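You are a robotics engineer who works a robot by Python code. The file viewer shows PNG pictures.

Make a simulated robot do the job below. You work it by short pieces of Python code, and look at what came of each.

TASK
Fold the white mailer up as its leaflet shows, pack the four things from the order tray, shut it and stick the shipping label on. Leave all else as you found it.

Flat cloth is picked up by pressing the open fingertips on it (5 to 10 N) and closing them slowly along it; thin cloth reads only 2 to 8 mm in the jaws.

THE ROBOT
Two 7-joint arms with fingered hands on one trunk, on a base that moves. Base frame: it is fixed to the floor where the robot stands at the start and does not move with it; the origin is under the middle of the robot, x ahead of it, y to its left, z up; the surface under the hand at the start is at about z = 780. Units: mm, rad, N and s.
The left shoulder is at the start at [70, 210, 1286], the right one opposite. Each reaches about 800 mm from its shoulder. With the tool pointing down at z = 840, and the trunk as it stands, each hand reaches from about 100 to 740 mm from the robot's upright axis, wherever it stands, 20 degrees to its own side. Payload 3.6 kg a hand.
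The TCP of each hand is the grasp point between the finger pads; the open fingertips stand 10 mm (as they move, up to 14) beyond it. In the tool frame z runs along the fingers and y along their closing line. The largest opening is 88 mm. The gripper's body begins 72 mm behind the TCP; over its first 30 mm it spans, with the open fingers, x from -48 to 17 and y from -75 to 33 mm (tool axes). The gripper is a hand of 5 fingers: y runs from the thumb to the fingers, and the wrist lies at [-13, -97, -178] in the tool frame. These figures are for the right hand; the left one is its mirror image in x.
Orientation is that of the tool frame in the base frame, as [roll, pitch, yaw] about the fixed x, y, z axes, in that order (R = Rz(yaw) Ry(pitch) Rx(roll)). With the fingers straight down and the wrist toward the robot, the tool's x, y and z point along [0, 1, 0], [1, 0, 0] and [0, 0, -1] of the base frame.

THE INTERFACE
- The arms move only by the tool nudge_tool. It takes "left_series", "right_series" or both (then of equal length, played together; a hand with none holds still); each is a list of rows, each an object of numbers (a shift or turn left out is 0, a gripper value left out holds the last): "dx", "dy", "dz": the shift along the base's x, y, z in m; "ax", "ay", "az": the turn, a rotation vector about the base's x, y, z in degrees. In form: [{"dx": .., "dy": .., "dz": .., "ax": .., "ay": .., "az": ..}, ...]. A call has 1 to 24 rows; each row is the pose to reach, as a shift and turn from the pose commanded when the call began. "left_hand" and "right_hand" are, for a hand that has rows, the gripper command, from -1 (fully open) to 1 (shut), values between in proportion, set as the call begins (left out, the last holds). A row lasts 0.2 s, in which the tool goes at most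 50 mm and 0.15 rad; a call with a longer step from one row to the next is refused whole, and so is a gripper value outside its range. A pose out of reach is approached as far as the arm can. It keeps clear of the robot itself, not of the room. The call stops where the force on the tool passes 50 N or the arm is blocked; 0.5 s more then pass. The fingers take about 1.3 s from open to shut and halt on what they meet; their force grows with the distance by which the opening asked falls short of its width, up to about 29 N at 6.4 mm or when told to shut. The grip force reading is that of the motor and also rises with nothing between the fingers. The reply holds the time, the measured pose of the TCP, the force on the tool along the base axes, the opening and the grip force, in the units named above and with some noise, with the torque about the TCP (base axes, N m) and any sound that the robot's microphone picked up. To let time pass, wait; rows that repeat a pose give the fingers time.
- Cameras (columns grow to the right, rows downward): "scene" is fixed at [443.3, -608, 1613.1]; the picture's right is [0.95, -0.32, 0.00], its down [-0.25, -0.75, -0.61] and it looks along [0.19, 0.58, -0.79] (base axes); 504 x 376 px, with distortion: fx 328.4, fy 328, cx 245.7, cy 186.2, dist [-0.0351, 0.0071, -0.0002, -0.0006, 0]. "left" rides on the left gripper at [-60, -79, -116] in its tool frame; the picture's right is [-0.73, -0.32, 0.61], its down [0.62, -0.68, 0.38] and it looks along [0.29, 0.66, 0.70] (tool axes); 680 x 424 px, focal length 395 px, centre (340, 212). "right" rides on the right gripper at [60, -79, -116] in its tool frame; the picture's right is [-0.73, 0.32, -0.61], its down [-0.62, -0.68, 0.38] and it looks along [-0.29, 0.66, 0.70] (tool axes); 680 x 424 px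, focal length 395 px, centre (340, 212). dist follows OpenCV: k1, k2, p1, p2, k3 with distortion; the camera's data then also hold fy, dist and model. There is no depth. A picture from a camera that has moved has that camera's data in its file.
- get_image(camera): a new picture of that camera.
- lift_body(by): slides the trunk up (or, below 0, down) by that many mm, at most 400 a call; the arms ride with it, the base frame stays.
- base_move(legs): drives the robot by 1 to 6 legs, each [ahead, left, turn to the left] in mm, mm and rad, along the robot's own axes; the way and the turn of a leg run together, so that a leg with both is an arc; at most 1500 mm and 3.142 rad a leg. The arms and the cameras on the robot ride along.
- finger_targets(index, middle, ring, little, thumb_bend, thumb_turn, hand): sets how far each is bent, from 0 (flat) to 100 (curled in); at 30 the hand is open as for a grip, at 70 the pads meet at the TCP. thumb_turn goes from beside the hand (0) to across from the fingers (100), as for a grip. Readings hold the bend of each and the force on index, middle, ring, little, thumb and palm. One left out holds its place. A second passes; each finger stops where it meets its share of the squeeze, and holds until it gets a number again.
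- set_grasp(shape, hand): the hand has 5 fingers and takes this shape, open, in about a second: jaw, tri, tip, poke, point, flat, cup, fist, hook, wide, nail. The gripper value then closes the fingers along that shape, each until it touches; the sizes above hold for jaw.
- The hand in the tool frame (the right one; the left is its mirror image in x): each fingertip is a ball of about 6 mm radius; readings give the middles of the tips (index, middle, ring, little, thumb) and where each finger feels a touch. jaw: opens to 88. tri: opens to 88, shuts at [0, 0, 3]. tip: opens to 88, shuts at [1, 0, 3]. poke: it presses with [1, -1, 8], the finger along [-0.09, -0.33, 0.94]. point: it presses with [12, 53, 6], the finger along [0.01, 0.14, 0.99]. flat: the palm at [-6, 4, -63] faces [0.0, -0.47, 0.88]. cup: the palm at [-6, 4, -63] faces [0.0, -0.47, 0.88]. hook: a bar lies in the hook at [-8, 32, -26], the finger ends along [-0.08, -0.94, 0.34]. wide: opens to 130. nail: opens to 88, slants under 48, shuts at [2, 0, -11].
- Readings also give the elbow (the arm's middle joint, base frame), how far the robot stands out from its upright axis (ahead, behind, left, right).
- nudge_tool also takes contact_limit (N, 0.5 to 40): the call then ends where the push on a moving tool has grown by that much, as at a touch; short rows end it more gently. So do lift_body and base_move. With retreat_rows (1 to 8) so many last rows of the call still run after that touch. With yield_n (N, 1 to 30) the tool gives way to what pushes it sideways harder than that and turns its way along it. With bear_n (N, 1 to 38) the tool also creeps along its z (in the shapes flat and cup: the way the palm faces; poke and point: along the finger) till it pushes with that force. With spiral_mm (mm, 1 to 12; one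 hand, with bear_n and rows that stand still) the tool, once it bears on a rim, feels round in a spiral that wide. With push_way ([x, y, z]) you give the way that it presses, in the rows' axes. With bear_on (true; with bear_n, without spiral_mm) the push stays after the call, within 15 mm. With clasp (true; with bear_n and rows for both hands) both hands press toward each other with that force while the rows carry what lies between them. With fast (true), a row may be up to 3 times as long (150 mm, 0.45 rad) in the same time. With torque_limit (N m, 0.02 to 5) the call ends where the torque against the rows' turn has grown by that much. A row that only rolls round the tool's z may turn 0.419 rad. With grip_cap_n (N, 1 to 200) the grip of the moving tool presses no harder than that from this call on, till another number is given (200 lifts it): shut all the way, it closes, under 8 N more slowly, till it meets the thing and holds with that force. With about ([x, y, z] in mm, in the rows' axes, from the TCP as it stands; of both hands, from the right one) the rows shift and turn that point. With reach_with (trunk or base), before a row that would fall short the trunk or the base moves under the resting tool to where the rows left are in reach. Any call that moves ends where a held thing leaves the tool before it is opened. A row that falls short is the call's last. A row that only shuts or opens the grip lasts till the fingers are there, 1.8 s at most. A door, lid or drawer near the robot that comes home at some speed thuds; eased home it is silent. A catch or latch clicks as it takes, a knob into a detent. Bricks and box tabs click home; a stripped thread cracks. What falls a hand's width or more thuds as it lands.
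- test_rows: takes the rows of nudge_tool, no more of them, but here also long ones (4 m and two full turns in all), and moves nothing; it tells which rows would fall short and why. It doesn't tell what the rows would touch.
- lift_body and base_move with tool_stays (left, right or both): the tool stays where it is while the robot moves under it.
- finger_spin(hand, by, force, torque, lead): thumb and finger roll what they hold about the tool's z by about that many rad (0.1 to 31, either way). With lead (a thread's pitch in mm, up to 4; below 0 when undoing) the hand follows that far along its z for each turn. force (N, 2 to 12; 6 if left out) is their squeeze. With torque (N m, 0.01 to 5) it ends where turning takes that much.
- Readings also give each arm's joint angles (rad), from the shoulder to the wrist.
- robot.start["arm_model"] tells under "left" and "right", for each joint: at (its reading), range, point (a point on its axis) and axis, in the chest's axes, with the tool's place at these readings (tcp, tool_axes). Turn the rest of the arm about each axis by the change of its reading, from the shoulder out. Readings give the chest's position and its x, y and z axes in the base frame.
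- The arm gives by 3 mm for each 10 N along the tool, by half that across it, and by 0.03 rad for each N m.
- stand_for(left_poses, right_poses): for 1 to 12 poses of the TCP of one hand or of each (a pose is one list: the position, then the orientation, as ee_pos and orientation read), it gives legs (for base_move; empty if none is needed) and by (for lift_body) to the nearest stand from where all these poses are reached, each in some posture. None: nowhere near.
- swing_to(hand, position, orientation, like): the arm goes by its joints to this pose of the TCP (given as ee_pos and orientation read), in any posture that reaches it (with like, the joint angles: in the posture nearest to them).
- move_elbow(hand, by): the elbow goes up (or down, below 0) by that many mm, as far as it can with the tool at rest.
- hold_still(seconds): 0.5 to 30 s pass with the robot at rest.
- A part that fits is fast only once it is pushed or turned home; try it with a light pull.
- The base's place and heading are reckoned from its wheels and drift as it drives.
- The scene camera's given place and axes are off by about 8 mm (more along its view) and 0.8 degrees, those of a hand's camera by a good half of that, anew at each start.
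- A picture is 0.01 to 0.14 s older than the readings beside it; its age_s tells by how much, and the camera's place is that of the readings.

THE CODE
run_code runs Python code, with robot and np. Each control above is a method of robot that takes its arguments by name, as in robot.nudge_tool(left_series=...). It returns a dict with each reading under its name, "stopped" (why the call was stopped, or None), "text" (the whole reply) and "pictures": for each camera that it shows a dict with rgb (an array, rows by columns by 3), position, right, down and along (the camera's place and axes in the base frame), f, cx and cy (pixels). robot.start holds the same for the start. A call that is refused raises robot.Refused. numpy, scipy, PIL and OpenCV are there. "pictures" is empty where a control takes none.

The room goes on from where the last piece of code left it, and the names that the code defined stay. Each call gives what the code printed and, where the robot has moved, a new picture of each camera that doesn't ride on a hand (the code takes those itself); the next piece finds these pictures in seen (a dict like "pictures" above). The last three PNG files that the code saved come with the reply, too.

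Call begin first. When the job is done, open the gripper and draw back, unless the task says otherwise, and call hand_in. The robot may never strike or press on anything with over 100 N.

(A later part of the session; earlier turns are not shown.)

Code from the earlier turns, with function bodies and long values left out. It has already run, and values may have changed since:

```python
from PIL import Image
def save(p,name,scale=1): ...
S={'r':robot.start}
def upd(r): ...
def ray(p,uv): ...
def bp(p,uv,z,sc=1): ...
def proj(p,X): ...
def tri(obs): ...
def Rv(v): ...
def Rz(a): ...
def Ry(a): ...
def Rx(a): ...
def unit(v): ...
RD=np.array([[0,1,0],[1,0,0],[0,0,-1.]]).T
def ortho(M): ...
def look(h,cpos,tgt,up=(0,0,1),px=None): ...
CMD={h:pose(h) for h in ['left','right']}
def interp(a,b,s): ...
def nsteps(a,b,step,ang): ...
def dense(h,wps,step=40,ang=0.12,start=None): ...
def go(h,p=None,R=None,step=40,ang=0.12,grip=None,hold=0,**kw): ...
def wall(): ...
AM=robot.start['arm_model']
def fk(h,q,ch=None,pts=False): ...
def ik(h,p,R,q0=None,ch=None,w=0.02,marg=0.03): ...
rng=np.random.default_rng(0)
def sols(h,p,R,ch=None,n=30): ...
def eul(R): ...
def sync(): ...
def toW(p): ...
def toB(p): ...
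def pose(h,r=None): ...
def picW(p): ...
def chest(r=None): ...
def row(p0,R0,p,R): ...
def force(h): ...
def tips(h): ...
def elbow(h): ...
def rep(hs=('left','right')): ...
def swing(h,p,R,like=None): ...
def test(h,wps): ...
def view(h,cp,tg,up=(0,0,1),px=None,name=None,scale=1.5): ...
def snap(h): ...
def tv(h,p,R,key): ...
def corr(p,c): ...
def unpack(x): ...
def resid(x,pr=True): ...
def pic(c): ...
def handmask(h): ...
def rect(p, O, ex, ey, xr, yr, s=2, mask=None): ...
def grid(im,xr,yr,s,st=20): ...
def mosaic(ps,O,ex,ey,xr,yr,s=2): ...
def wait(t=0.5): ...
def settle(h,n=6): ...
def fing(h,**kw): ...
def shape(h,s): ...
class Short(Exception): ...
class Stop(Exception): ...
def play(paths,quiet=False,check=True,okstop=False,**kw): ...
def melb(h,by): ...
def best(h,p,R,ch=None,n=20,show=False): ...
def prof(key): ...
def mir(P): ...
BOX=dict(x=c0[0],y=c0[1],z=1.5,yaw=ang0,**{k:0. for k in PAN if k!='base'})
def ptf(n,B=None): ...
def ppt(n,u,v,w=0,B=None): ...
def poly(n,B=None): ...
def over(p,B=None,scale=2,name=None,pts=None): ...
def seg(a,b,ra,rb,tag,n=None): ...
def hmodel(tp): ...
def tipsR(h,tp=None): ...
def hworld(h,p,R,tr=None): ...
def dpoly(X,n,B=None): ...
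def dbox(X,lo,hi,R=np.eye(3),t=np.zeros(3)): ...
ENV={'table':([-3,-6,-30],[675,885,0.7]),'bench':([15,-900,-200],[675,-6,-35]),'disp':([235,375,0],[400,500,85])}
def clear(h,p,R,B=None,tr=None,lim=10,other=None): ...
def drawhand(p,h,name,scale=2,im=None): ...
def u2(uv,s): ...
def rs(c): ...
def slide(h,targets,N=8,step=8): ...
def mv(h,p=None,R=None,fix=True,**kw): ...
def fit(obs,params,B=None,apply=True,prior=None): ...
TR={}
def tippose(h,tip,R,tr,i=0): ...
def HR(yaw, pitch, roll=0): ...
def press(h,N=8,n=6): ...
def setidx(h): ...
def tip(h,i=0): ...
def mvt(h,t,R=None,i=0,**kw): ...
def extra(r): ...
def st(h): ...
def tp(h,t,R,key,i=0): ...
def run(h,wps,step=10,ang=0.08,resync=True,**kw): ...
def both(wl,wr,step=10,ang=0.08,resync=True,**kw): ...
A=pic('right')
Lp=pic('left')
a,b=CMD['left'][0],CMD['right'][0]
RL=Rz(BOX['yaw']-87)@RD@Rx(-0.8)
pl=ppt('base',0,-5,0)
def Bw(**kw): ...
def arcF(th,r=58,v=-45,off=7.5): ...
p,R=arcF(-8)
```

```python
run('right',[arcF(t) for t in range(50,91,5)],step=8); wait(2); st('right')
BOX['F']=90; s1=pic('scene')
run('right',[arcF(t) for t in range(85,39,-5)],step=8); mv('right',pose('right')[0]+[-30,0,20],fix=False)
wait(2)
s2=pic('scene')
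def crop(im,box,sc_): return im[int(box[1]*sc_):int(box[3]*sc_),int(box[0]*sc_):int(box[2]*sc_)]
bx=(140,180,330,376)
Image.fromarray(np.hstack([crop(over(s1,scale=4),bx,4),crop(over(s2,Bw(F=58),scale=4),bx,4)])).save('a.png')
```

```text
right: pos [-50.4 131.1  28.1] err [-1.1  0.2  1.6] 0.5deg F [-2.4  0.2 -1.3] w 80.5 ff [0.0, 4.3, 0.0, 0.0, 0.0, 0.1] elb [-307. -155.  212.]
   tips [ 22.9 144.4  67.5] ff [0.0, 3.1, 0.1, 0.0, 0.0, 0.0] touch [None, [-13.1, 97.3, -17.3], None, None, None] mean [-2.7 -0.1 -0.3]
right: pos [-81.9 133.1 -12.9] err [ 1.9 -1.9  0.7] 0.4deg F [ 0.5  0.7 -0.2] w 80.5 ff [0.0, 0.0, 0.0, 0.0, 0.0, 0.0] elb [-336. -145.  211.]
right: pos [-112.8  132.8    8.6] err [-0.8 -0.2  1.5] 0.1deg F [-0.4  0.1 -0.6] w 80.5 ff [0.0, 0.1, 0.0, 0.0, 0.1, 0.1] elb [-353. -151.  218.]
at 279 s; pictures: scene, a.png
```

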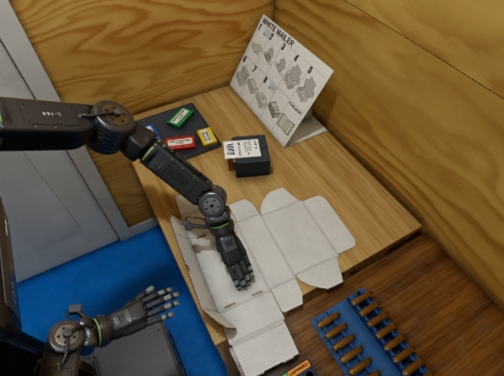

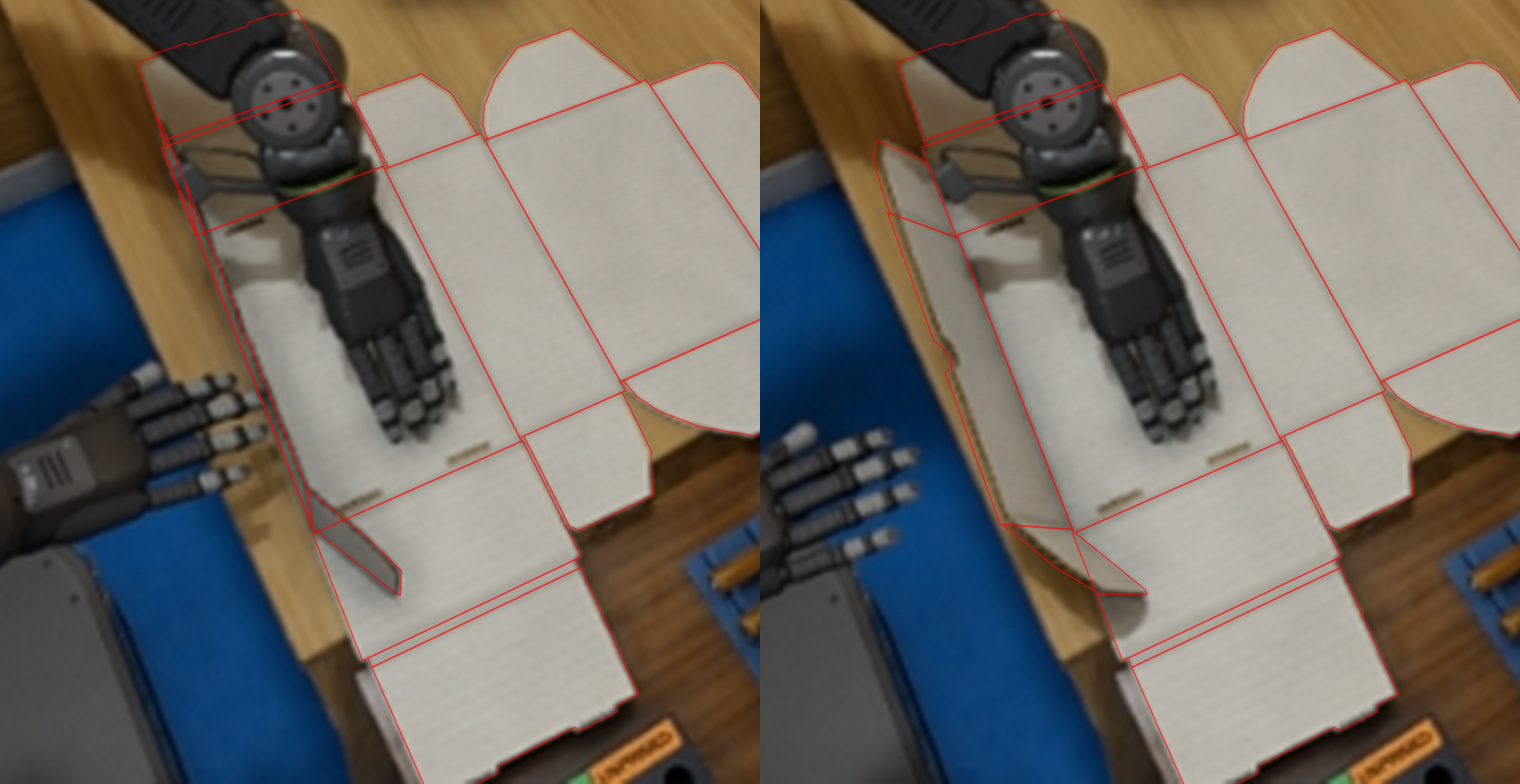

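```python
BOX['F']=60
def gv(w): return float(np.clip(1-2*w/88,-1,1))
def grip(h,w,cap=None,n=1):
    kw={h+'_series':[{}]*n,h+'_hand':gv(w) if w>0 else 1}
    if cap: kw['grip_cap_n']=cap
    r=upd(robot.nudge_tool(**kw)); ex=extra(r)
    print('   grip',h,r[h+'_grip_width'],r[h+'_grasp_force'],r[h+'_finger forces'],'F',force(h),ex); return r
def jawtips(w): s=np.clip(w/88,0,1); return TR['shut']*(1-s)+TR['jaw']*s
def pinchF(th,r=60,v=-112,lag=0,yb=0):
    b=Bw(F=th); return ppt('F',-71.5-r,v,0,b), Rz(BOX['yaw'])@Ry(th-90-lag)@Rz(yb)@RD
for th in (60,90,110,123):
    p,R=pinchF(th); b=Bw(F=th,eFR=0 if th>60 else 29)
    q=best('right',p,R,n=6)
    print(th,clear('right',p,R,B=b,tr=jawtips(60 if th==60 else 2),lim=8,other=hworld('left',*pose('left'))),None if q is None else np.round(q,2).tolist())
shape('right','jaw'); grip('right',60)
p,R=pinchF(60)
mv('right',pose('right')[0]+[0,-40,90],fix=False); mv('right',p-R[:,2]*50,R); print(S['r']['right_joint angles'])
test('right',[pinchF(t) for t in (60,75,90,105,123)])
over(pic('right'),name='a.png');
```

```text
60 {'eFR': ('littleT', 6.4)} [-0.32, 0.43, -0.78, 1.99, -1.08, -0.95, 1.4]
90 {'F': ('indexT', -0.0), 'eFR': ('ringT', 0.0)} [0.08, 0.51, -0.82, 2.06, -0.14, -1.37, 1.03]
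110 {'F': ('indexT', -0.0), 'eFR': ('ringT', -0.0)} [1.01, 0.67, -1.69, 1.86, 0.68, -1.24, 1.48]
123 {'F': ('indexT', -0.0), 'eFR': ('ringT', -0.0)} [1.19, 0.57, -1.85, 1.63, -2.03, 1.1, -1.83]
   grip right 58.7 0.1 [0.0, 0.1, 0.0, 0.0, 0.1, 0.1] F [ 0.2 -1.   0.6] 
right: pos [-113.8   95.5   97.1] err [-1.3  2.7 -1.5] 0.3deg F [-0.6  0.1 -0.3] w 58.8 ff [0.1, 0.0, 0.0, 0.0, 0.0, 0.0] elb [-386. -191.  247.]
right: pos [-20.2  66.1  95.4] err [ 0.6  2.7 -1.9] 0.6deg F [ 0.4 -0.1  0.6] w 58.8 ff [0.0, 0.0, 0.0, 0.1, 0.0, 0.0] elb [-350. -176.  229.]
[-0.291, 0.531, -0.913, 2.173, -1.051, -1.133, 1.356]
right hand would fall short: row 4, 5 (row 4: the arm would meet the robot's body; short by 5.0 mm and 0.087 rad; another posture of the arm reaches the last pose; with reach_with the robot looks for a place from which the rows are in reach)
at 286 s; pictures: scene, a.png
```

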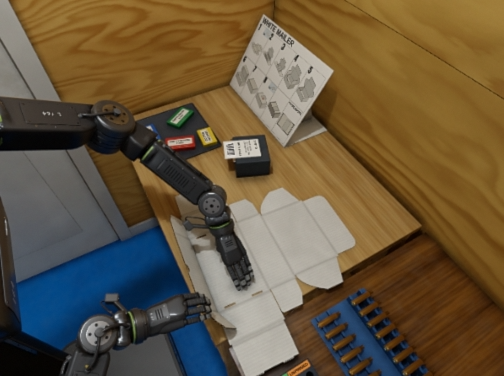

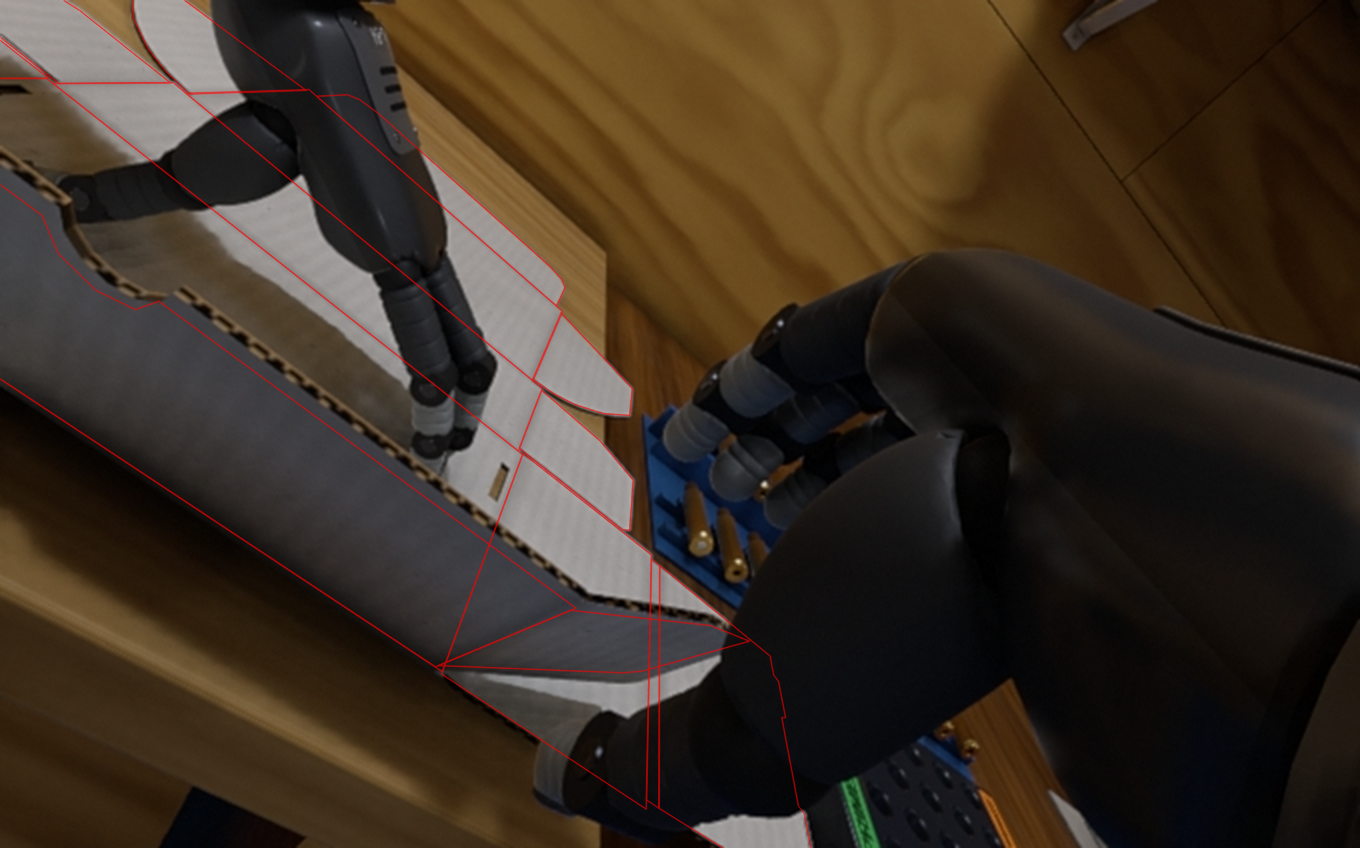

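```python
A=pic('right'); fit([(A,2,[('F',-149,-110,(587,595)),('F',-149,-11,(181,292)),('F',-149,11,(68,200))])],['F'])
melb('right',200); sync()
path=[pinchF(t,lag=np.interp(t,[63,123],[0,14])) for t in (63,70,80,90,100,110,117,123)]
test('right',path)
```

```text
{'F': 63.8} res [3.4 3.5 0.9]
right hand out of reach, approached as far as the arm can: row 1 None [-0.74, -0.089, -0.346, 2.175, -1.028, -0.433, 0.799] [-470.1   -4.1  256. ]
every row is in reach
at 287 s; pictures: scene
```

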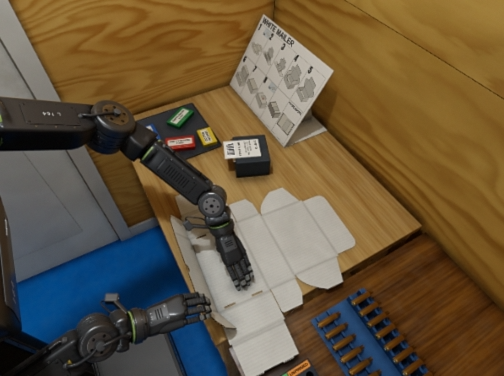

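```python
melb('right',-30); sync()
p,R=pinchF(63.5)
print(test('right',path))
mv('right',p,R,step=10)
grip('right',0,cap=15,n=2); wait(); print(S['r']['right_fingertips'],S['r']['right_finger forces'])
BOX['eFR']=0; over(pic('right'),name='a.png');
```

```text
None [-0.518, 0.319, -0.648, 2.173, -1.112, -0.866, 1.189] [-415.9 -119.4  225.3]
every row is in reach
True
right: pos [ 6.6 60.6 55.7] err [-0.6 -0.3  0. ] 0.3deg F [ 0.3  0.  -0.3] w 58.8 ff [0.1, 0.0, 0.0, 0.1, 0.1, 0.0] elb [-387. -116.  217.]
   grip right 2.2 11.2 [4.8, 2.5, 0.7, 0.0, 7.5, 0.0] F [0.8 0.4 0.4] 
[[5.6, 2.4, 3.6], [-8.4, 3.1, 3.0], [-23.2, 3.2, 0.2], [-36.2, 6.9, -10.8], [0.7, -8.3, 1.8]] [5.5, 2.8, 0.3, 0.0, 8.3, 0.1]
at 294 s; pictures: scene, a.png
```

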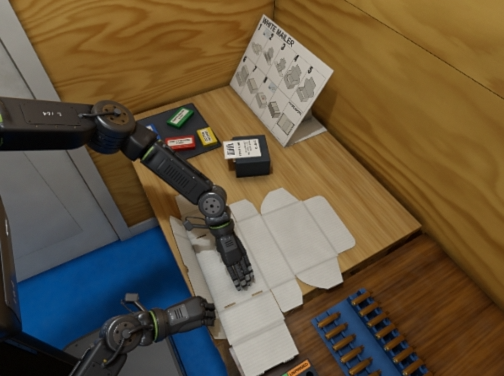

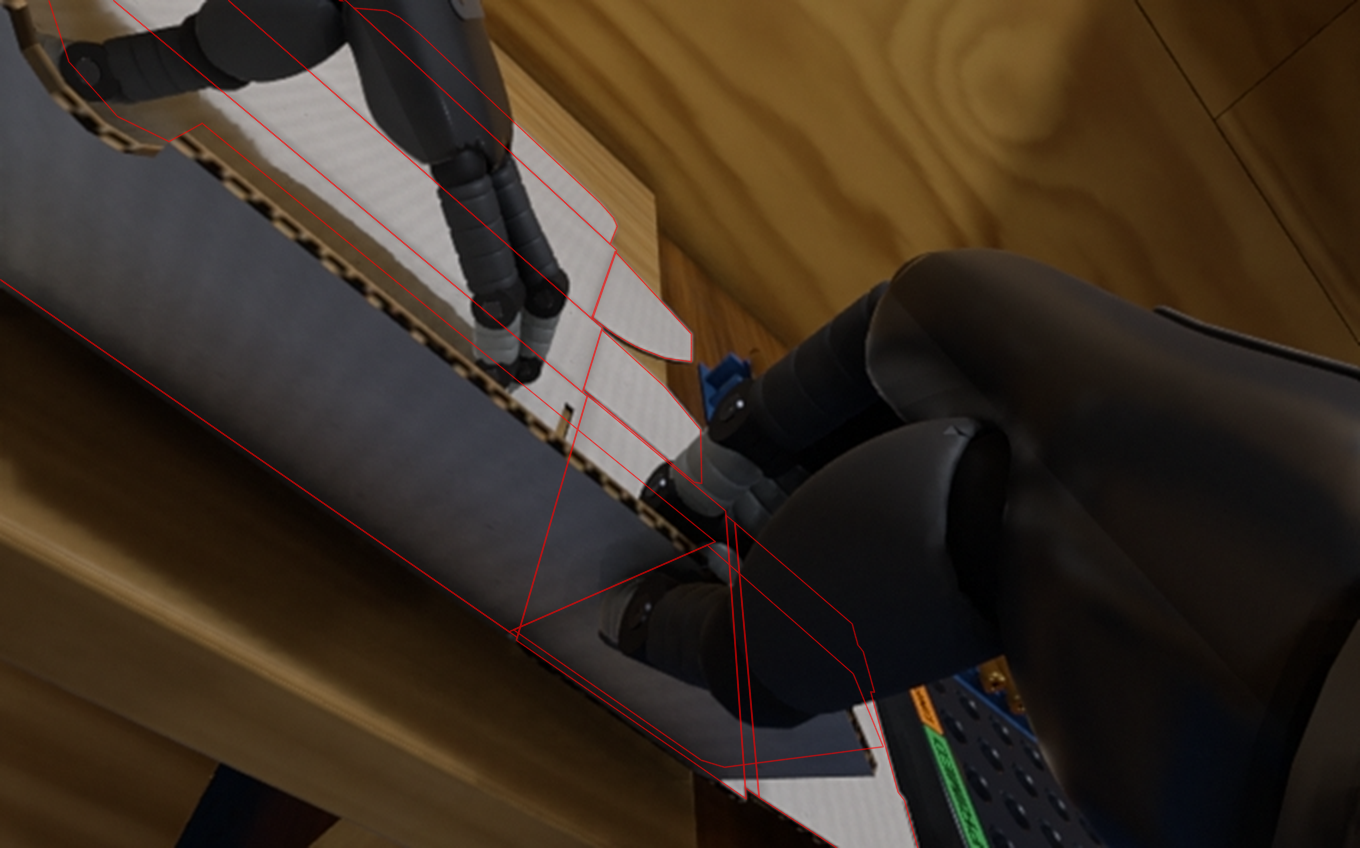

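```python
def pf(t): return pinchF(t,lag=np.interp(t,[63,125],[0,14]))
run('right',[pf(t) for t in np.arange(68,104,5)],step=8); wait(); st('right'); rep(['left'])
run('right',[pf(t) for t in (108,113,117,121,125)],step=6,resync=False,contact_limit=10); wait(1); st('right'); rep(['left'])
A=pic('right'); over(A,Bw(F=122),name='a.png'); over(pic('left'),Bw(F=122),name='b.png');
```

```text
right: pos [46.3 57.9 61.8] err [-1.1  0.5  1.3] 0.2deg F [-2.7 -2.3 -0.1] w 0.2 ff [7.3, 3.2, 0.7, 0.0, 13.9, 0.1] elb [-286. -100.  196.]
   tips [50.  61.2 59.3] ff [7.3, 3.2, 0.6, 0.0, 14.0, 0.0] touch [[3.4, -1.9, 2.7], [-9.3, -1.6, 1.2], [-22.0, -2.5, -0.2], None, [-0.1, -4.1, 2.3]] mean [-3.1 -2.6  0.7]
left: pos [113.8 158.5  -4.5] err [ 0.1 -0.  -0.1] 0.1deg F [ 1.8  0.4 13.8] w 129.6 ff [0.0, 7.8, 0.1, 0.0, 5.3, 0.0] elb [-30. 444. 336.]
Traceback (most recent call last):
  File "code54", line 4, in <module>
    run('right',[pf(t) for t in (108,113,117,121,125)],step=6,resync=False,contact_limit=10); wait(1); st('right'); rep(['left'])
    ~~~^^^^^^^^^^^^^^^^^^^^^^^^^^^^^^^^^^^^^^^^^^^^^^^^^^^^^^^^^^^^^^^^^^^^^^^^^^^^^^^^^^^^^
  File "code44", line 5, in run
    r=play({h:dense(h,wps,step,ang)},**kw); rep([h]); return r
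  File "code23", line 15, in play
    if 'fall short' in t: raise Short(t.split('\nleft fingertips')[0].split('\nright fingertips')[0])
                          ^^^^^^^^^^^^^^^^^^^^^^^^^^^^^^^^^^^^^^^^^^^^^^^^^^^^^^^^^^^^^^^^^^^^^^^^^^^
Short: right hand would fall short: row 3, 4, 5 (row 3: the arm would meet the robot's body; short by 6.0 mm and 0.07 rad; another posture of the arm reaches the last pose; with reach_with the robot looks for a place from which the rows are in reach)
at 297 s; pictures: scene
```

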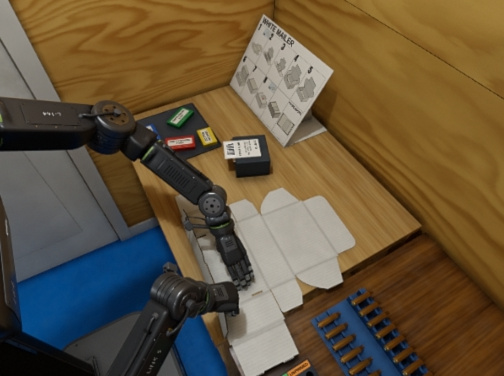

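```python
print(S['r']['right_joint angles'])
for L in (16,18,20,22,25):
    def pf2(t): return pinchF(t,lag=np.interp(t,[103,125],[9,L]))
    print(L,test('right',[pf2(t) for t in (108,113,117,121,125)]))
```

```text
[-0.066, 0.241, -0.522, 2.023, -0.173, -1.377, 0.654]
right hand would fall short: row 3, 4, 5 (row 3: the arm would meet the robot's body; short by 5.0 mm and 0.052 rad; another posture of the arm reaches the last pose; with reach_with the robot looks for a place from which the rows are in reach)
16 False
right hand would fall short: row 4, 5 (row 4: the arm would meet the robot's body; short by 7.0 mm and 0.07 rad; another posture of the arm reaches the last pose; with reach_with the robot looks for a place from which the rows are in reach)
18 False
right hand would fall short: row 4, 5 (row 4: the arm would meet the robot's body; short by 5.0 mm and 0.035 rad; another posture of the arm reaches the last pose; with reach_with the robot looks for a place from which the rows are in reach)
20 False
right hand would fall short: row 5 (row 5: the arm would meet the robot's body; short by 5.0 mm and 0.035 rad; another posture of the arm reaches the last pose; with reach_with the robot looks for a place from which the rows are in reach)
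22 False
every row is in reach
25 True
at 297 s; pictures: scene
```

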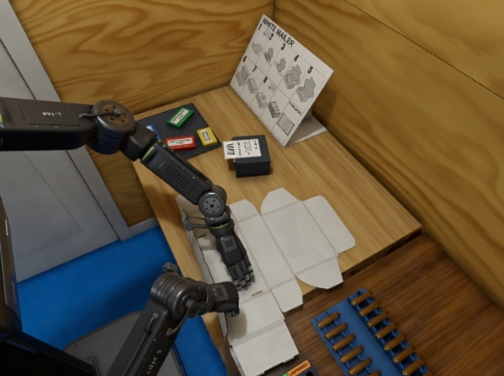

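```python
run('right',[pf2(t) for t in (108,113,117,121,125)],step=6,resync=False,contact_limit=8,okstop=True); wait(1); st('right'); rep(['left'])
A=pic('right'); over(A,Bw(F=122),name='a.png'); over(pic('left'),Bw(F=122),name='b.png');
```

```text
right: pos [67.4 56.  51.6] err [-0.8  0.4  0.5] 0.4deg F [-3.1 -0.4  7.4] w 0.2 ff [8.8, 3.5, 0.9, 0.0, 19.5, 0.0] elb [-272.  -35.  186.]
   tips [70.3 60.3 48.5] ff [9.1, 3.8, 0.9, 0.0, 18.7, 0.1] touch [[4.9, -0.3, -0.1], [-8.2, -1.7, 0.2], [-22.1, -3.4, -2.0], None, [-0.5, -4.0, 3.2]] mean [-2.8 -1.6  6.3]
left: pos [113.4 158.7  -4.4] err [-0.3  0.3  0. ] 0.1deg F [ 0.9 -0.4 13.9] w 130.0 ff [0.1, 7.7, 0.0, 0.0, 5.8, 0.1] elb [-26. 443. 339.]
at 299 s; pictures: scene, a.png, b.png
```

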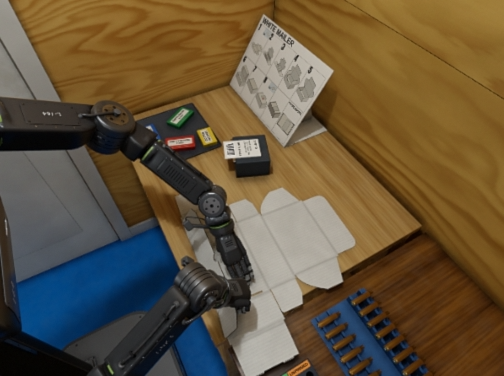

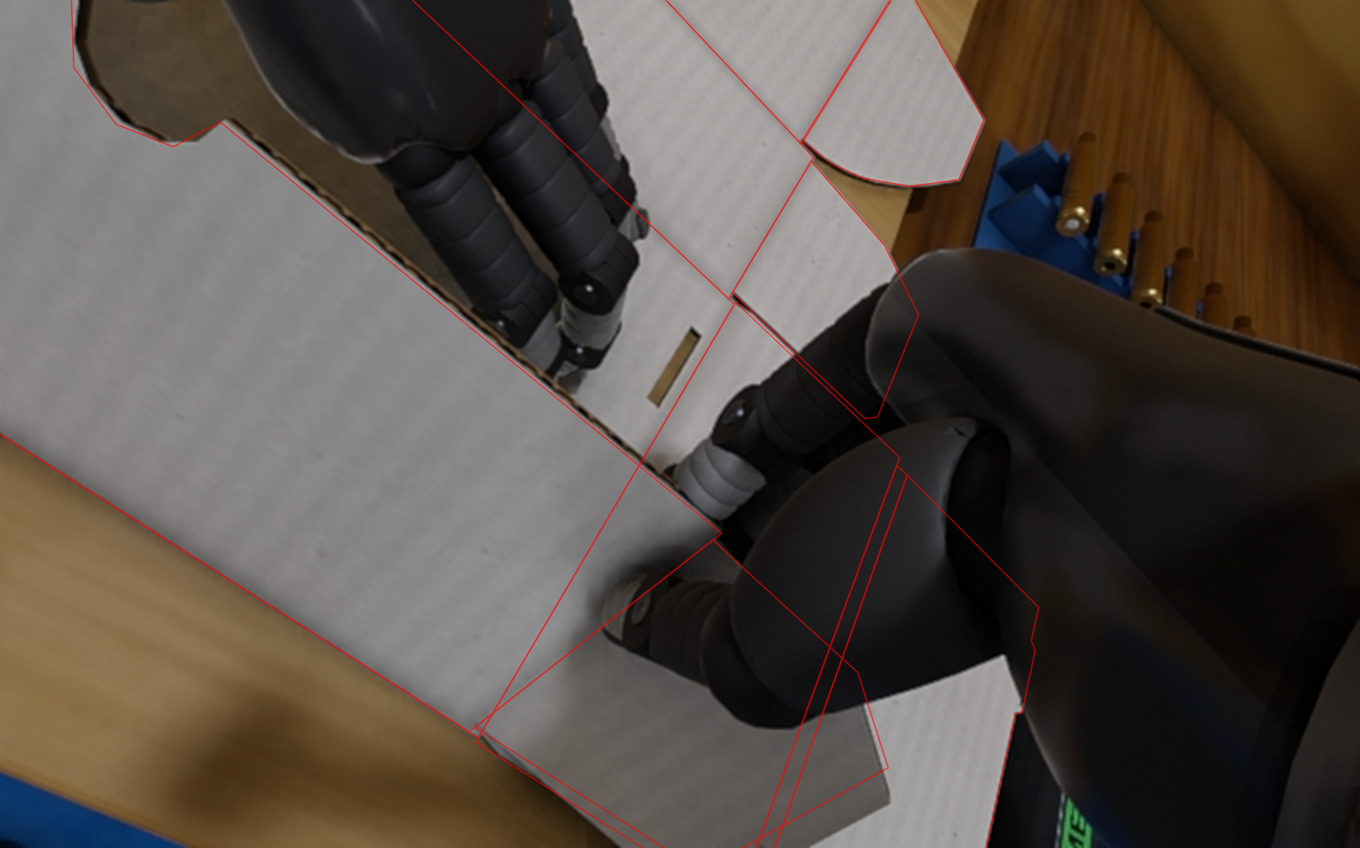

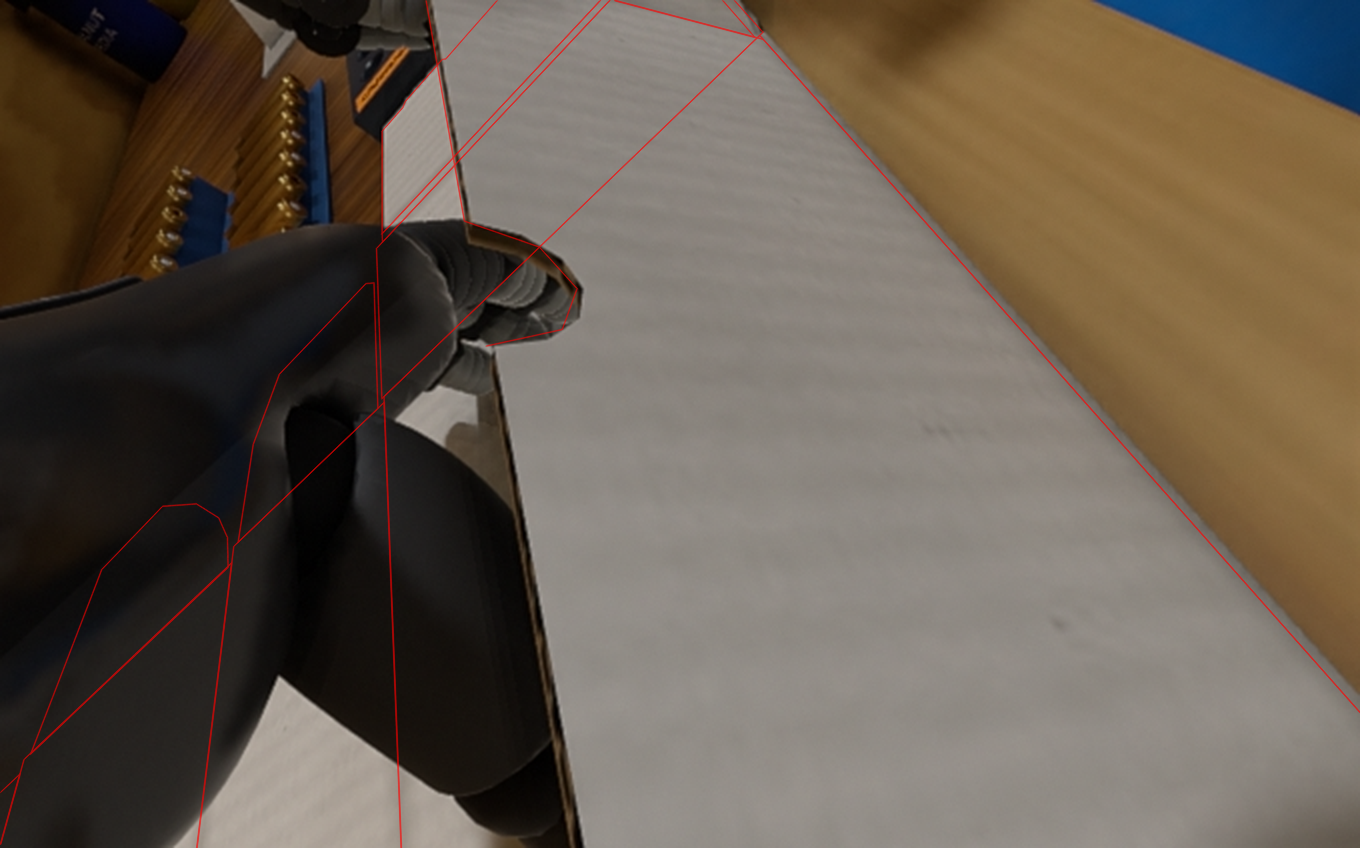

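```python
run('right',[pf2(t) for t in (121,115,109,103)]+[pf(t) for t in (98,93,90)],step=6,resync=False); wait(); st('right')
grip('right',60,n=2)
mv('right',pose('right')[0]+[0,0,60],fix=False)
wait(2)
A=pic('right'); Lp=pic('left'); BOX.update(F=88,eFR=22); over(A,name='a.png'); over(Lp,name='b.png');
```

```text
right: pos [34.5 58.8 61.9] err [ 0.5  0.3 -0.1] 0.1deg F [-0.5 -2.1 -0.6] w 0.2 ff [8.2, 4.0, 0.9, 0.0, 12.8, 0.0] elb [-347.  -66.  198.]
   tips [38.1 63.  59.6] ff [8.2, 4.0, 1.0, 0.1, 12.8, 0.0] touch [[5.1, -0.1, 2.9], [-6.6, -2.5, 2.2], [-22.2, -4.5, 0.4], None, [0.0, -3.6, 2.7]] mean [-0.1 -1.1 -0.1]
   grip right 58.2 0.0 [0.0, 0.1, 0.0, 0.0, 0.1, 0.0] F [-0.4 -0.1  0. ] 
right: pos [ 33.3  58.8 121.6] err [-1.  -0.4 -0.3] 0.1deg F [0.  0.1 0.1] w 58.3 ff [0.0, 0.0, 0.1, 0.0, 0.0, 0.0] elb [-325.  -73.  195.]
at 307 s; pictures: scene, a.png, b.png
```

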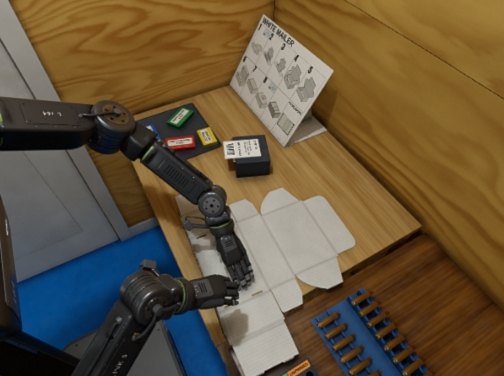

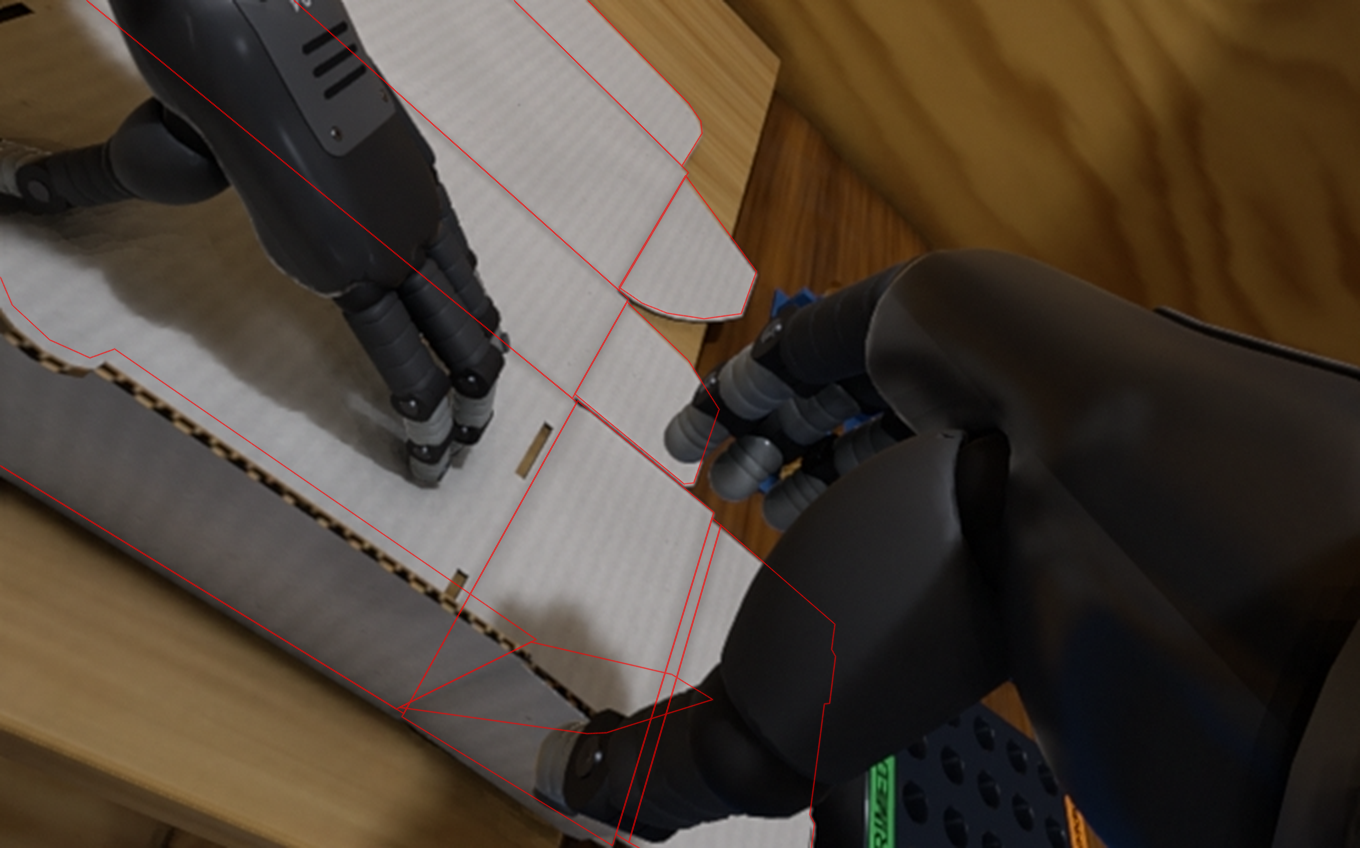

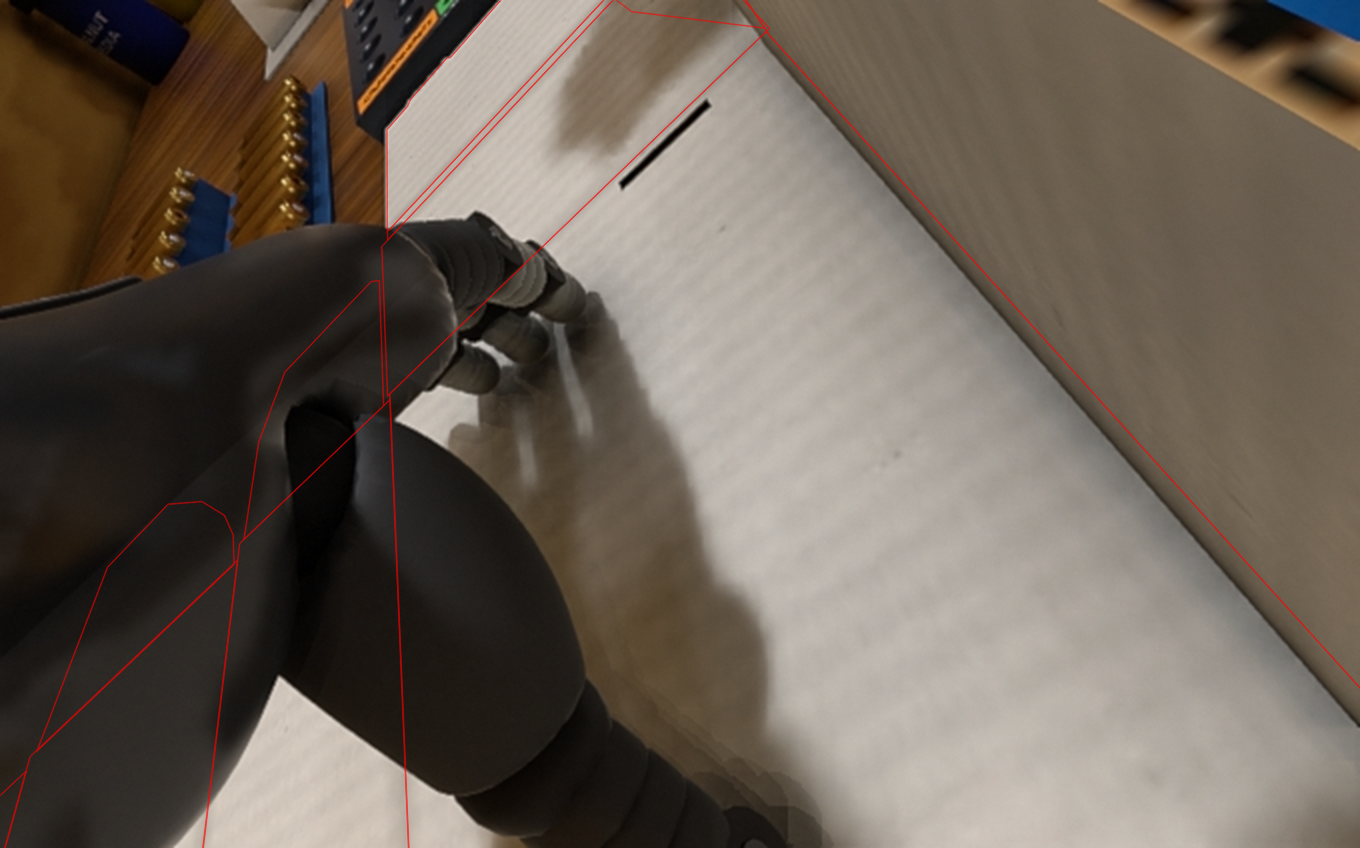

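```python
fit([(A,2,[('F',-149,-11,(102,366)),('base',37.7,-106.7,(534,451)),('wR',259.5,-171,(757,272)),('wR',211.5,-171,(742,317))]),(Lp,2,[('base',-37.7,-106.7,(665,144))])],['F','x','y','yaw'])
BOX['eFR']=3
print(ppt('wR',211.5,-171),ppt('wR',259.5,-171),ppt('eBR',131.5,-177.5),ppt('B',71.5,0))
ENV['rack']=([278,-400,-26],[410,-70,15]); ENV['rack2']=([228,-400,-26],[410,-62,-18])
ch0=chest()
for yaw,pit in [(45,25),(55,25),(65,25),(55,35),(70,35),(85,30)]:
    p,R=tp('right',ppt('wR',235,-158,-12),HR(yaw,pit),'flat',1)
    out=[]
    for dz in (0,-100,-180):
        q=best('right',p,R,ch=(ch0[0]+[0,0,dz],ch0[1]),n=5); out.append(None if q is None else np.round(q,1).tolist())
    print(yaw,pit,clear('right',p,R,tr=TR['flat'],lim=10),out)
```

```text
{'F': 84.9, 'x': 115.2, 'y': 162.8, 'yaw': -5.1} res [0.3 1.8 0.3 1.1 1.4]
[310.6 -26.4   2. ] [358.4 -30.7   2. ] [230.3 -25.8   2. ] [186.4 156.4   2. ]
45 25 {'wR': ('index2', -6.5), 'table': ('indexT', -3.5), 'rack': ('little2', -7.8)} [None, [0.8, 0.5, -0.9, 0.8, 1.8, -0.7, -1.2], [0.8, 0.7, -0.9, 1.1, 1.6, -0.7, -0.8]]
55 25 {'wR': ('index2', -6.5), 'table': ('indexT', -0.1), 'rack': ('little2', -7.8)} [None, [1.1, 0.4, -1.9, 0.3, -0.1, 0.9, 1.4], [1.3, 0.7, -1.9, 0.9, -0.4, 0.7, 1.6]]
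65 25 {'wR': ('index2', -6.5), 'table': ('indexT', 3.3), 'rack': ('little2', -7.8)} [None, None, [1.1, 0.4, -1.2, 0.3, -0.9, 1.2, 1.5]]
55 35 {'wR': ('middle2', -6.5), 'table': ('indexT', -0.9), 'rack': ('little2', -1.8)} [None, [1.0, 0.5, -1.3, 0.6, -1.1, 0.8, 1.8], [1.3, 0.7, -1.6, 0.9, -1.0, 0.8, 2.1]]
70 35 {'wR': ('middle2', -6.5), 'table': ('indexT', 4.2), 'rack': ('little2', 0.7)} [None, None, None]
85 30 {'wR': ('middle2', -7.2), 'table': ('middleT', 4.4), 'rack': ('thumb2', -7.2)} [None, None, None]
at 307 s; pictures: none, as the robot has not moved
```

```python
def HK(al,be,ga=0):
    a=np.radians(al); z=np.array([0,np.cos(a),-np.sin(a)]); y=np.array([0,-np.sin(a),-np.cos(a)])
    return Rz(BOX['yaw']+ga)@Ry(-be)@np.stack([np.cross(y,z),y,z],1)
for al,be,ga in [(20,20,0),(20,35,0),(10,35,0),(20,45,0),(30,35,0),(20,30,-20),(10,30,-25),(20,20,-30)]:
    p,R=tp('right',ppt('wR',232,-160,-13),HK(al,be,ga),'point')
    out=[]
    for dz in (-60,-140):
        q=best('right',p,R,ch=(ch0[0]+[0,0,dz],ch0[1]),n=5); out.append(None if q is None else np.round(q,1).tolist())
    print(al,be,ga,clear('right',p,R,tr=TR['point'],lim=12),out)
```

```text
20 20 0 {'wR': ('index2', -1.3), 'table': ('indexT', 6.1), 'bench': ('indexT', 8.9), 'rack': ('palm', 1.4)} [[1.0, 0.4, -1.4, 0.6, -1.2, 0.8, -1.8], [1.2, 0.6, -1.6, 1.0, -1.1, 0.8, -1.5]]
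20 35 0 {'wR': ('index2', -0.1), 'table': ('indexT', 6.1), 'bench': ('indexT', 8.9), 'rack': ('palm', -6.6)} [[0.9, 0.5, -1.4, 0.9, -1.2, 0.5, -1.9], [1.1, 0.7, -1.6, 1.2, -1.3, 0.4, -1.5]]
10 35 0 {'wR': ('index2', 2.2), 'table': ('indexT', 6.1), 'bench': ('indexT', 8.9), 'rack': ('palm', -14.5), 'rack2': ('palm', 11.5)} [[0.8, 0.4, -0.8, 0.6, 1.9, -0.8, 0.8], [1.0, 0.7, -1.3, 1.0, -0.9, 0.6, -2.0]]
20 45 0 {'wR': ('index2', 0.9), 'table': ('indexT', 6.1), 'bench': ('indexT', 8.9), 'rack': ('palm', -6.3), 'rack2': ('palm', 6.8)} [[1.0, 0.6, -1.6, 0.9, -0.5, 0.2, -2.5], [0.6, 0.6, -0.8, 1.3, 1.3, -0.6, 1.6]]
30 35 0 {'wR': ('index2', -2.4), 'table': ('indexT', 6.1), 'bench': ('indexT', 8.9), 'rack': ('palm', 4.9)} [[1.0, 0.6, -1.6, 1.0, 1.4, -0.4, 2.0], [1.2, 0.7, -1.7, 1.3, -1.9, 0.5, -0.9]]
20 30 -20 {'wR': ('index2', -2.2), 'table': ('indexT', 6.1), 'bench': ('indexT', 8.9)} [[1.1, 0.6, -1.8, 1.1, -2.1, 0.2, -0.4], [1.2, 0.7, -1.7, 1.3, -2.1, 0.5, -0.4]]
10 30 -25 {'eBR': ('palm', 9.0), 'wR': ('index2', 0.7), 'table': ('little1', 5.8), 'bench': ('indexT', 8.9), 'rack': ('palm', 5.2)} [[1.1, 0.6, -1.9, 1.0, -1.7, 0.0, -0.7], [0.7, 0.6, -0.8, 1.3, 1.0, -0.6, 2.3]]
20 20 -30 {'wR': ('index2', -3.9), 'table': ('indexT', 6.1), 'bench': ('indexT', 8.9)} [[0.8, 0.4, -0.9, 1.0, 0.9, -0.7, 2.5], [1.4, 0.6, -2.0, 1.3, -1.9, 0.4, -0.1]]
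at 307 s; pictures: none, as the robot has not moved
```

```python
shape('right','point')
mv('right',[90,-90,190],Rz(30)@Ry(-15)@RD,fix=False)
mv('left',pose('left')[0]+[0,0,20],fix=False)
def trunk(by,stay='both'):
    r=upd(robot.lift_body(by=by,tool_stays=stay) if stay else robot.lift_body(by=by)); print(extra(r),r['stopped'],chest()[0]); sync(); rep()
trunk(-90)
def R0(al):
    a=np.radians(al); z=np.array([0,np.cos(a),-np.sin(a)]); y=np.array([0,-np.sin(a),-np.cos(a)])
    return np.stack([np.cross(y,z),y,z],1)
def hookB(th,v=None,off=7.2,u=232):
    v=np.interp(th,[5,25],[-160,-146]) if v is None else v
    be=np.interp(th,[0,40,122],[25,10,-25]); ga=np.interp(th,[0,60],[-20,-10]); al=np.interp(th,[0,30],[24,15])
    R=Rz(BOX['yaw'])@Ry(-th)@Rz(ga)@Ry(-be)@R0(al)
    return tp('right',ppt('wR',u,v,-off,Bw(B=th)),R,'point')
def follow(h,q,path,ch=None):
    rg=np.array(AM[h]['range']); m=9; Q=[]
    for p,R in path:
        q,e,a,P=ik(h,p,R,q,ch,w=0.01); Q.append(q)
        if e>2 or a>1.5: return -1,Q
        m=min(m,np.min(np.minimum(q-rg[:,0],rg[:,1]-q)))
    return m,Q
def plan(h,path,n=14,show=4,ch=None):
    rg=np.array(AM[h]['range']); out=[]
    for k in range(n):
        q0=np.array([rng.uniform(0,1.4),rng.uniform(0.3,1.4),rng.uniform(-2,0),1.5,rng.uniform(-2.,2.),rng.uniform(-1.2,1.0),rng.uniform(-2.5,2.5)])
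        q,e,a,P=ik(h,*path[0],q0,ch,w=0.002)
        if e<1.5 and a<1:
            m,Q=follow(h,q,path[1:],ch); out.append((m,q,Q[-1],P[3]))
    out.sort(key=lambda x:-x[0])
    for m,q,qe,el in out[:show]: print(round(m,2),np.round(q,1).tolist(),np.round(qe,1).tolist(),el.round())
    return out
pre=hookB(-2.5,v=-185); pre=(pre[0]+[0,0,90],pre[1])
pathB=[pre,hookB(-2.5,v=-185)]+[hookB(t) for t in range(0,123,10)]
for th in (0,10,30,60,90,122): print(th,clear('right',*hookB(th),B=Bw(B=th),lim=10,other=hworld('left',pl,RL)))
o=plan('right',pathB,show=8)
```

```text
right: pos [ 91.6 -89.5 189. ] err [ 1.6  0.5 -1. ] 0.3deg F [0.3 0.7 0.2] w 80.5 ff [0.0, 0.1, 0.0, 0.0, 0.0, 0.0] elb [-291. -277.  301.]
left: pos [113.6 159.9  10.2] err [ 0.   1.7 -5.1] 0.5deg F [-1.2  0.  -0.3] w 128.1 ff [0.0, 0.0, 0.0, 0.0, 0.1, 0.0] elb [-26. 450. 349.]
 None [-351.5  167.4  409.1]
left: pos [115.  159.4   9.8] err [0. 0. 0.] 0.0deg F [-0.9 -0.8 -0.3] w 130.0 ff [0.0, 0.0, 0.1, 0.0, 0.1, 0.0] elb [ -9. 480. 321.]
right: pos [ 92.2 -89.6 190.1] err [0. 0. 0.] 0.0deg F [ 0.5 -0.5  0.1] w 80.5 ff [0.1, 0.1, 0.0, 0.1, 0.0, 0.0] elb [-269. -303.  246.]
0 {'wR': ('index2', -7.2), 'table': ('indexT', 6.2)}
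10 {'wR': ('index2', -7.2)}
30 {'wR': ('index2', -6.3)}
60 {'wR': ('index2', -6.9)}
90 {'wR': ('index2', -7.2)}
122 {'wR': ('index2', -7.1)}
0.51 [0.8, 0.6, -0.8, 1.3, 1.0, -1.1, 2.4] [-0.3, 0.8, -0.4, 1.9, 0.4, 0.4, 1.8] [ -76. -201.  249.]
0.51 [0.9, 0.6, -0.9, 1.3, 1.0, -1.0, 2.4] [-0.3, 0.8, -0.4, 1.9, 0.3, 0.4, 1.8] [ -75. -203.  252.]
0.46 [0.7, 0.5, -0.6, 1.3, 0.8, -1.2, 2.3] [-0.2, 0.8, -0.5, 1.9, 0.6, 0.5, 1.6] [ -82. -177.  222.]
0.43 [1.2, 0.7, -1.4, 1.3, 1.2, -0.8, 2.5] [-0.3, 0.6, -0.3, 1.9, -0.0, 0.4, 2.1] [ -58. -227.  314.]
0.4 [1.2, 0.7, -1.4, 1.3, 1.2, -0.8, 2.5] [-0.3, 0.6, -0.3, 1.9, -0.1, 0.4, 2.1] [ -57. -228.  319.]
0.38 [0.7, 0.4, -0.4, 1.3, 0.7, -1.3, 2.2] [-0.1, 0.9, -0.7, 1.9, 0.7, 0.5, 1.5] [ -85. -150.  201.]
0.34 [0.7, 0.3, -0.3, 1.3, 0.6, -1.3, 2.1] [-0.1, 0.9, -0.7, 1.9, 0.8, 0.6, 1.4] [ -87. -134.  193.]
0.28 [0.6, 0.2, -0.1, 1.3, 0.5, -1.4, 2.0] [-0.4, 0.0, 0.2, 1.9, 1.9, -0.8, -0.1] [ -87. -101.  182.]
at 315 s; pictures: scene
```

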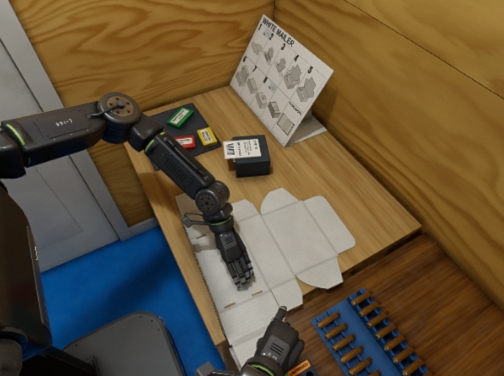

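```python
mv('left',pl,RL); press('left',14)
def hookB(th,v=None,off=8,u=232):
    v=np.interp(th,[5,25],[-160,-148]) if v is None else v
    be=np.interp(th,[0,40,122],[25,10,-25]); ga=np.interp(th,[0,60],[-20,-10]); al=np.interp(th,[3,30],[24,3])
    R=Rz(BOX['yaw'])@Ry(-th)@Rz(ga)@Ry(-be)@R0(al)
    return tp('right',ppt('wR',u,v,-off,Bw(B=th)),R,'point')
hi=(pre[0]+[-60,0,90],pre[1])
m,Q=follow('right',np.array(S['r']['right_joint angles']),dense('right',[hi,pre],60,0.25)); print(m,np.round(Q[-1],2))
test('right',[hi,pre]+[hookB(-2.5,v=-185)]+[hookB(t) for t in range(0,123,10)])
```

```text
left: pos [115.1 158.1   5.3] err [ 0.5 -0.7  0.3] 0.2deg F [0.5 0.2 0.5] w 130.0 ff [0.0, 0.0, 0.0, 0.1, 0.0, 0.0] elb [ -9. 479. 317.]
left: pos [117.1 158.7  -5.9] err [0. 0. 0.] 0.0deg F [-0.9  1.7 14.7] w 130.2 ff [0.2, 7.2, 0.1, 0.0, 7.4, 0.1] elb [-10. 474. 307.]
0.03000000000000025 [ 0.8  0.5 -0.7  1.3  0.9 -1.1  2.3]
every row is in reach
at 318 s; pictures: scene
```

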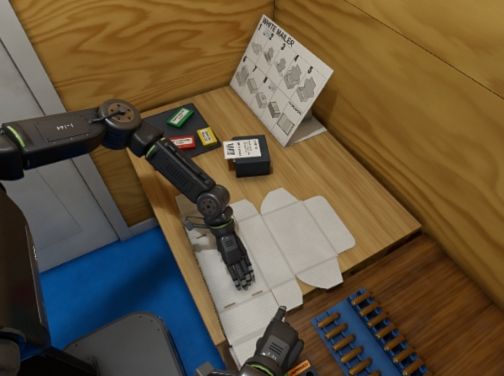

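```python
mv('right',*hi,fix=False); mv('right',*pre)
pin=hookB(-2.5,v=-183); print(clear('right',*pin,lim=15))
mv('right',pin[0]+[0,0,25],pin[1]); print(tip('right'),S['r']['right_joint angles'])
A=pic('right'); over(A,name='a.png'); over(pic('left'),name='b.png');
```

```text
right: pos [251.2 -11.1 207.9] err [-0.5 -1.3  0.1] 0.2deg F [0.4 0.  0.2] w 80.5 ff [0.0, 0.0, 0.0, 0.1, 0.0, 0.0] elb [-103. -254.  279.]
right: pos [313.5 -10.1 116.9] err [ 1.8 -0.2 -0.9] 0.2deg F [-0.3 -0.8  0.7] w 80.5 ff [0.0, 0.0, 0.0, 0.0, 0.0, 0.0] elb [ -76. -206.  257.]
{'wR': ('indexT', 12.8), 'bench': ('indexT', 6.2), 'rack': ('index1', -2.4), 'rack2': ('index2', 11.2)}
right: pos [311.9  -7.4  49.7] err [ 0.   0.4 -2.3] 0.4deg F [ 0.2 -0.  -0.8] w 80.5 ff [0.0, 0.0, 0.0, 0.0, 0.1, 0.0] elb [ -79. -186.  232.]
[328.6 -40.    9.3] [0.805, 0.557, -0.895, 1.21, 0.965, -0.902, 2.321]
at 327 s; pictures: scene, a.png, b.png
```

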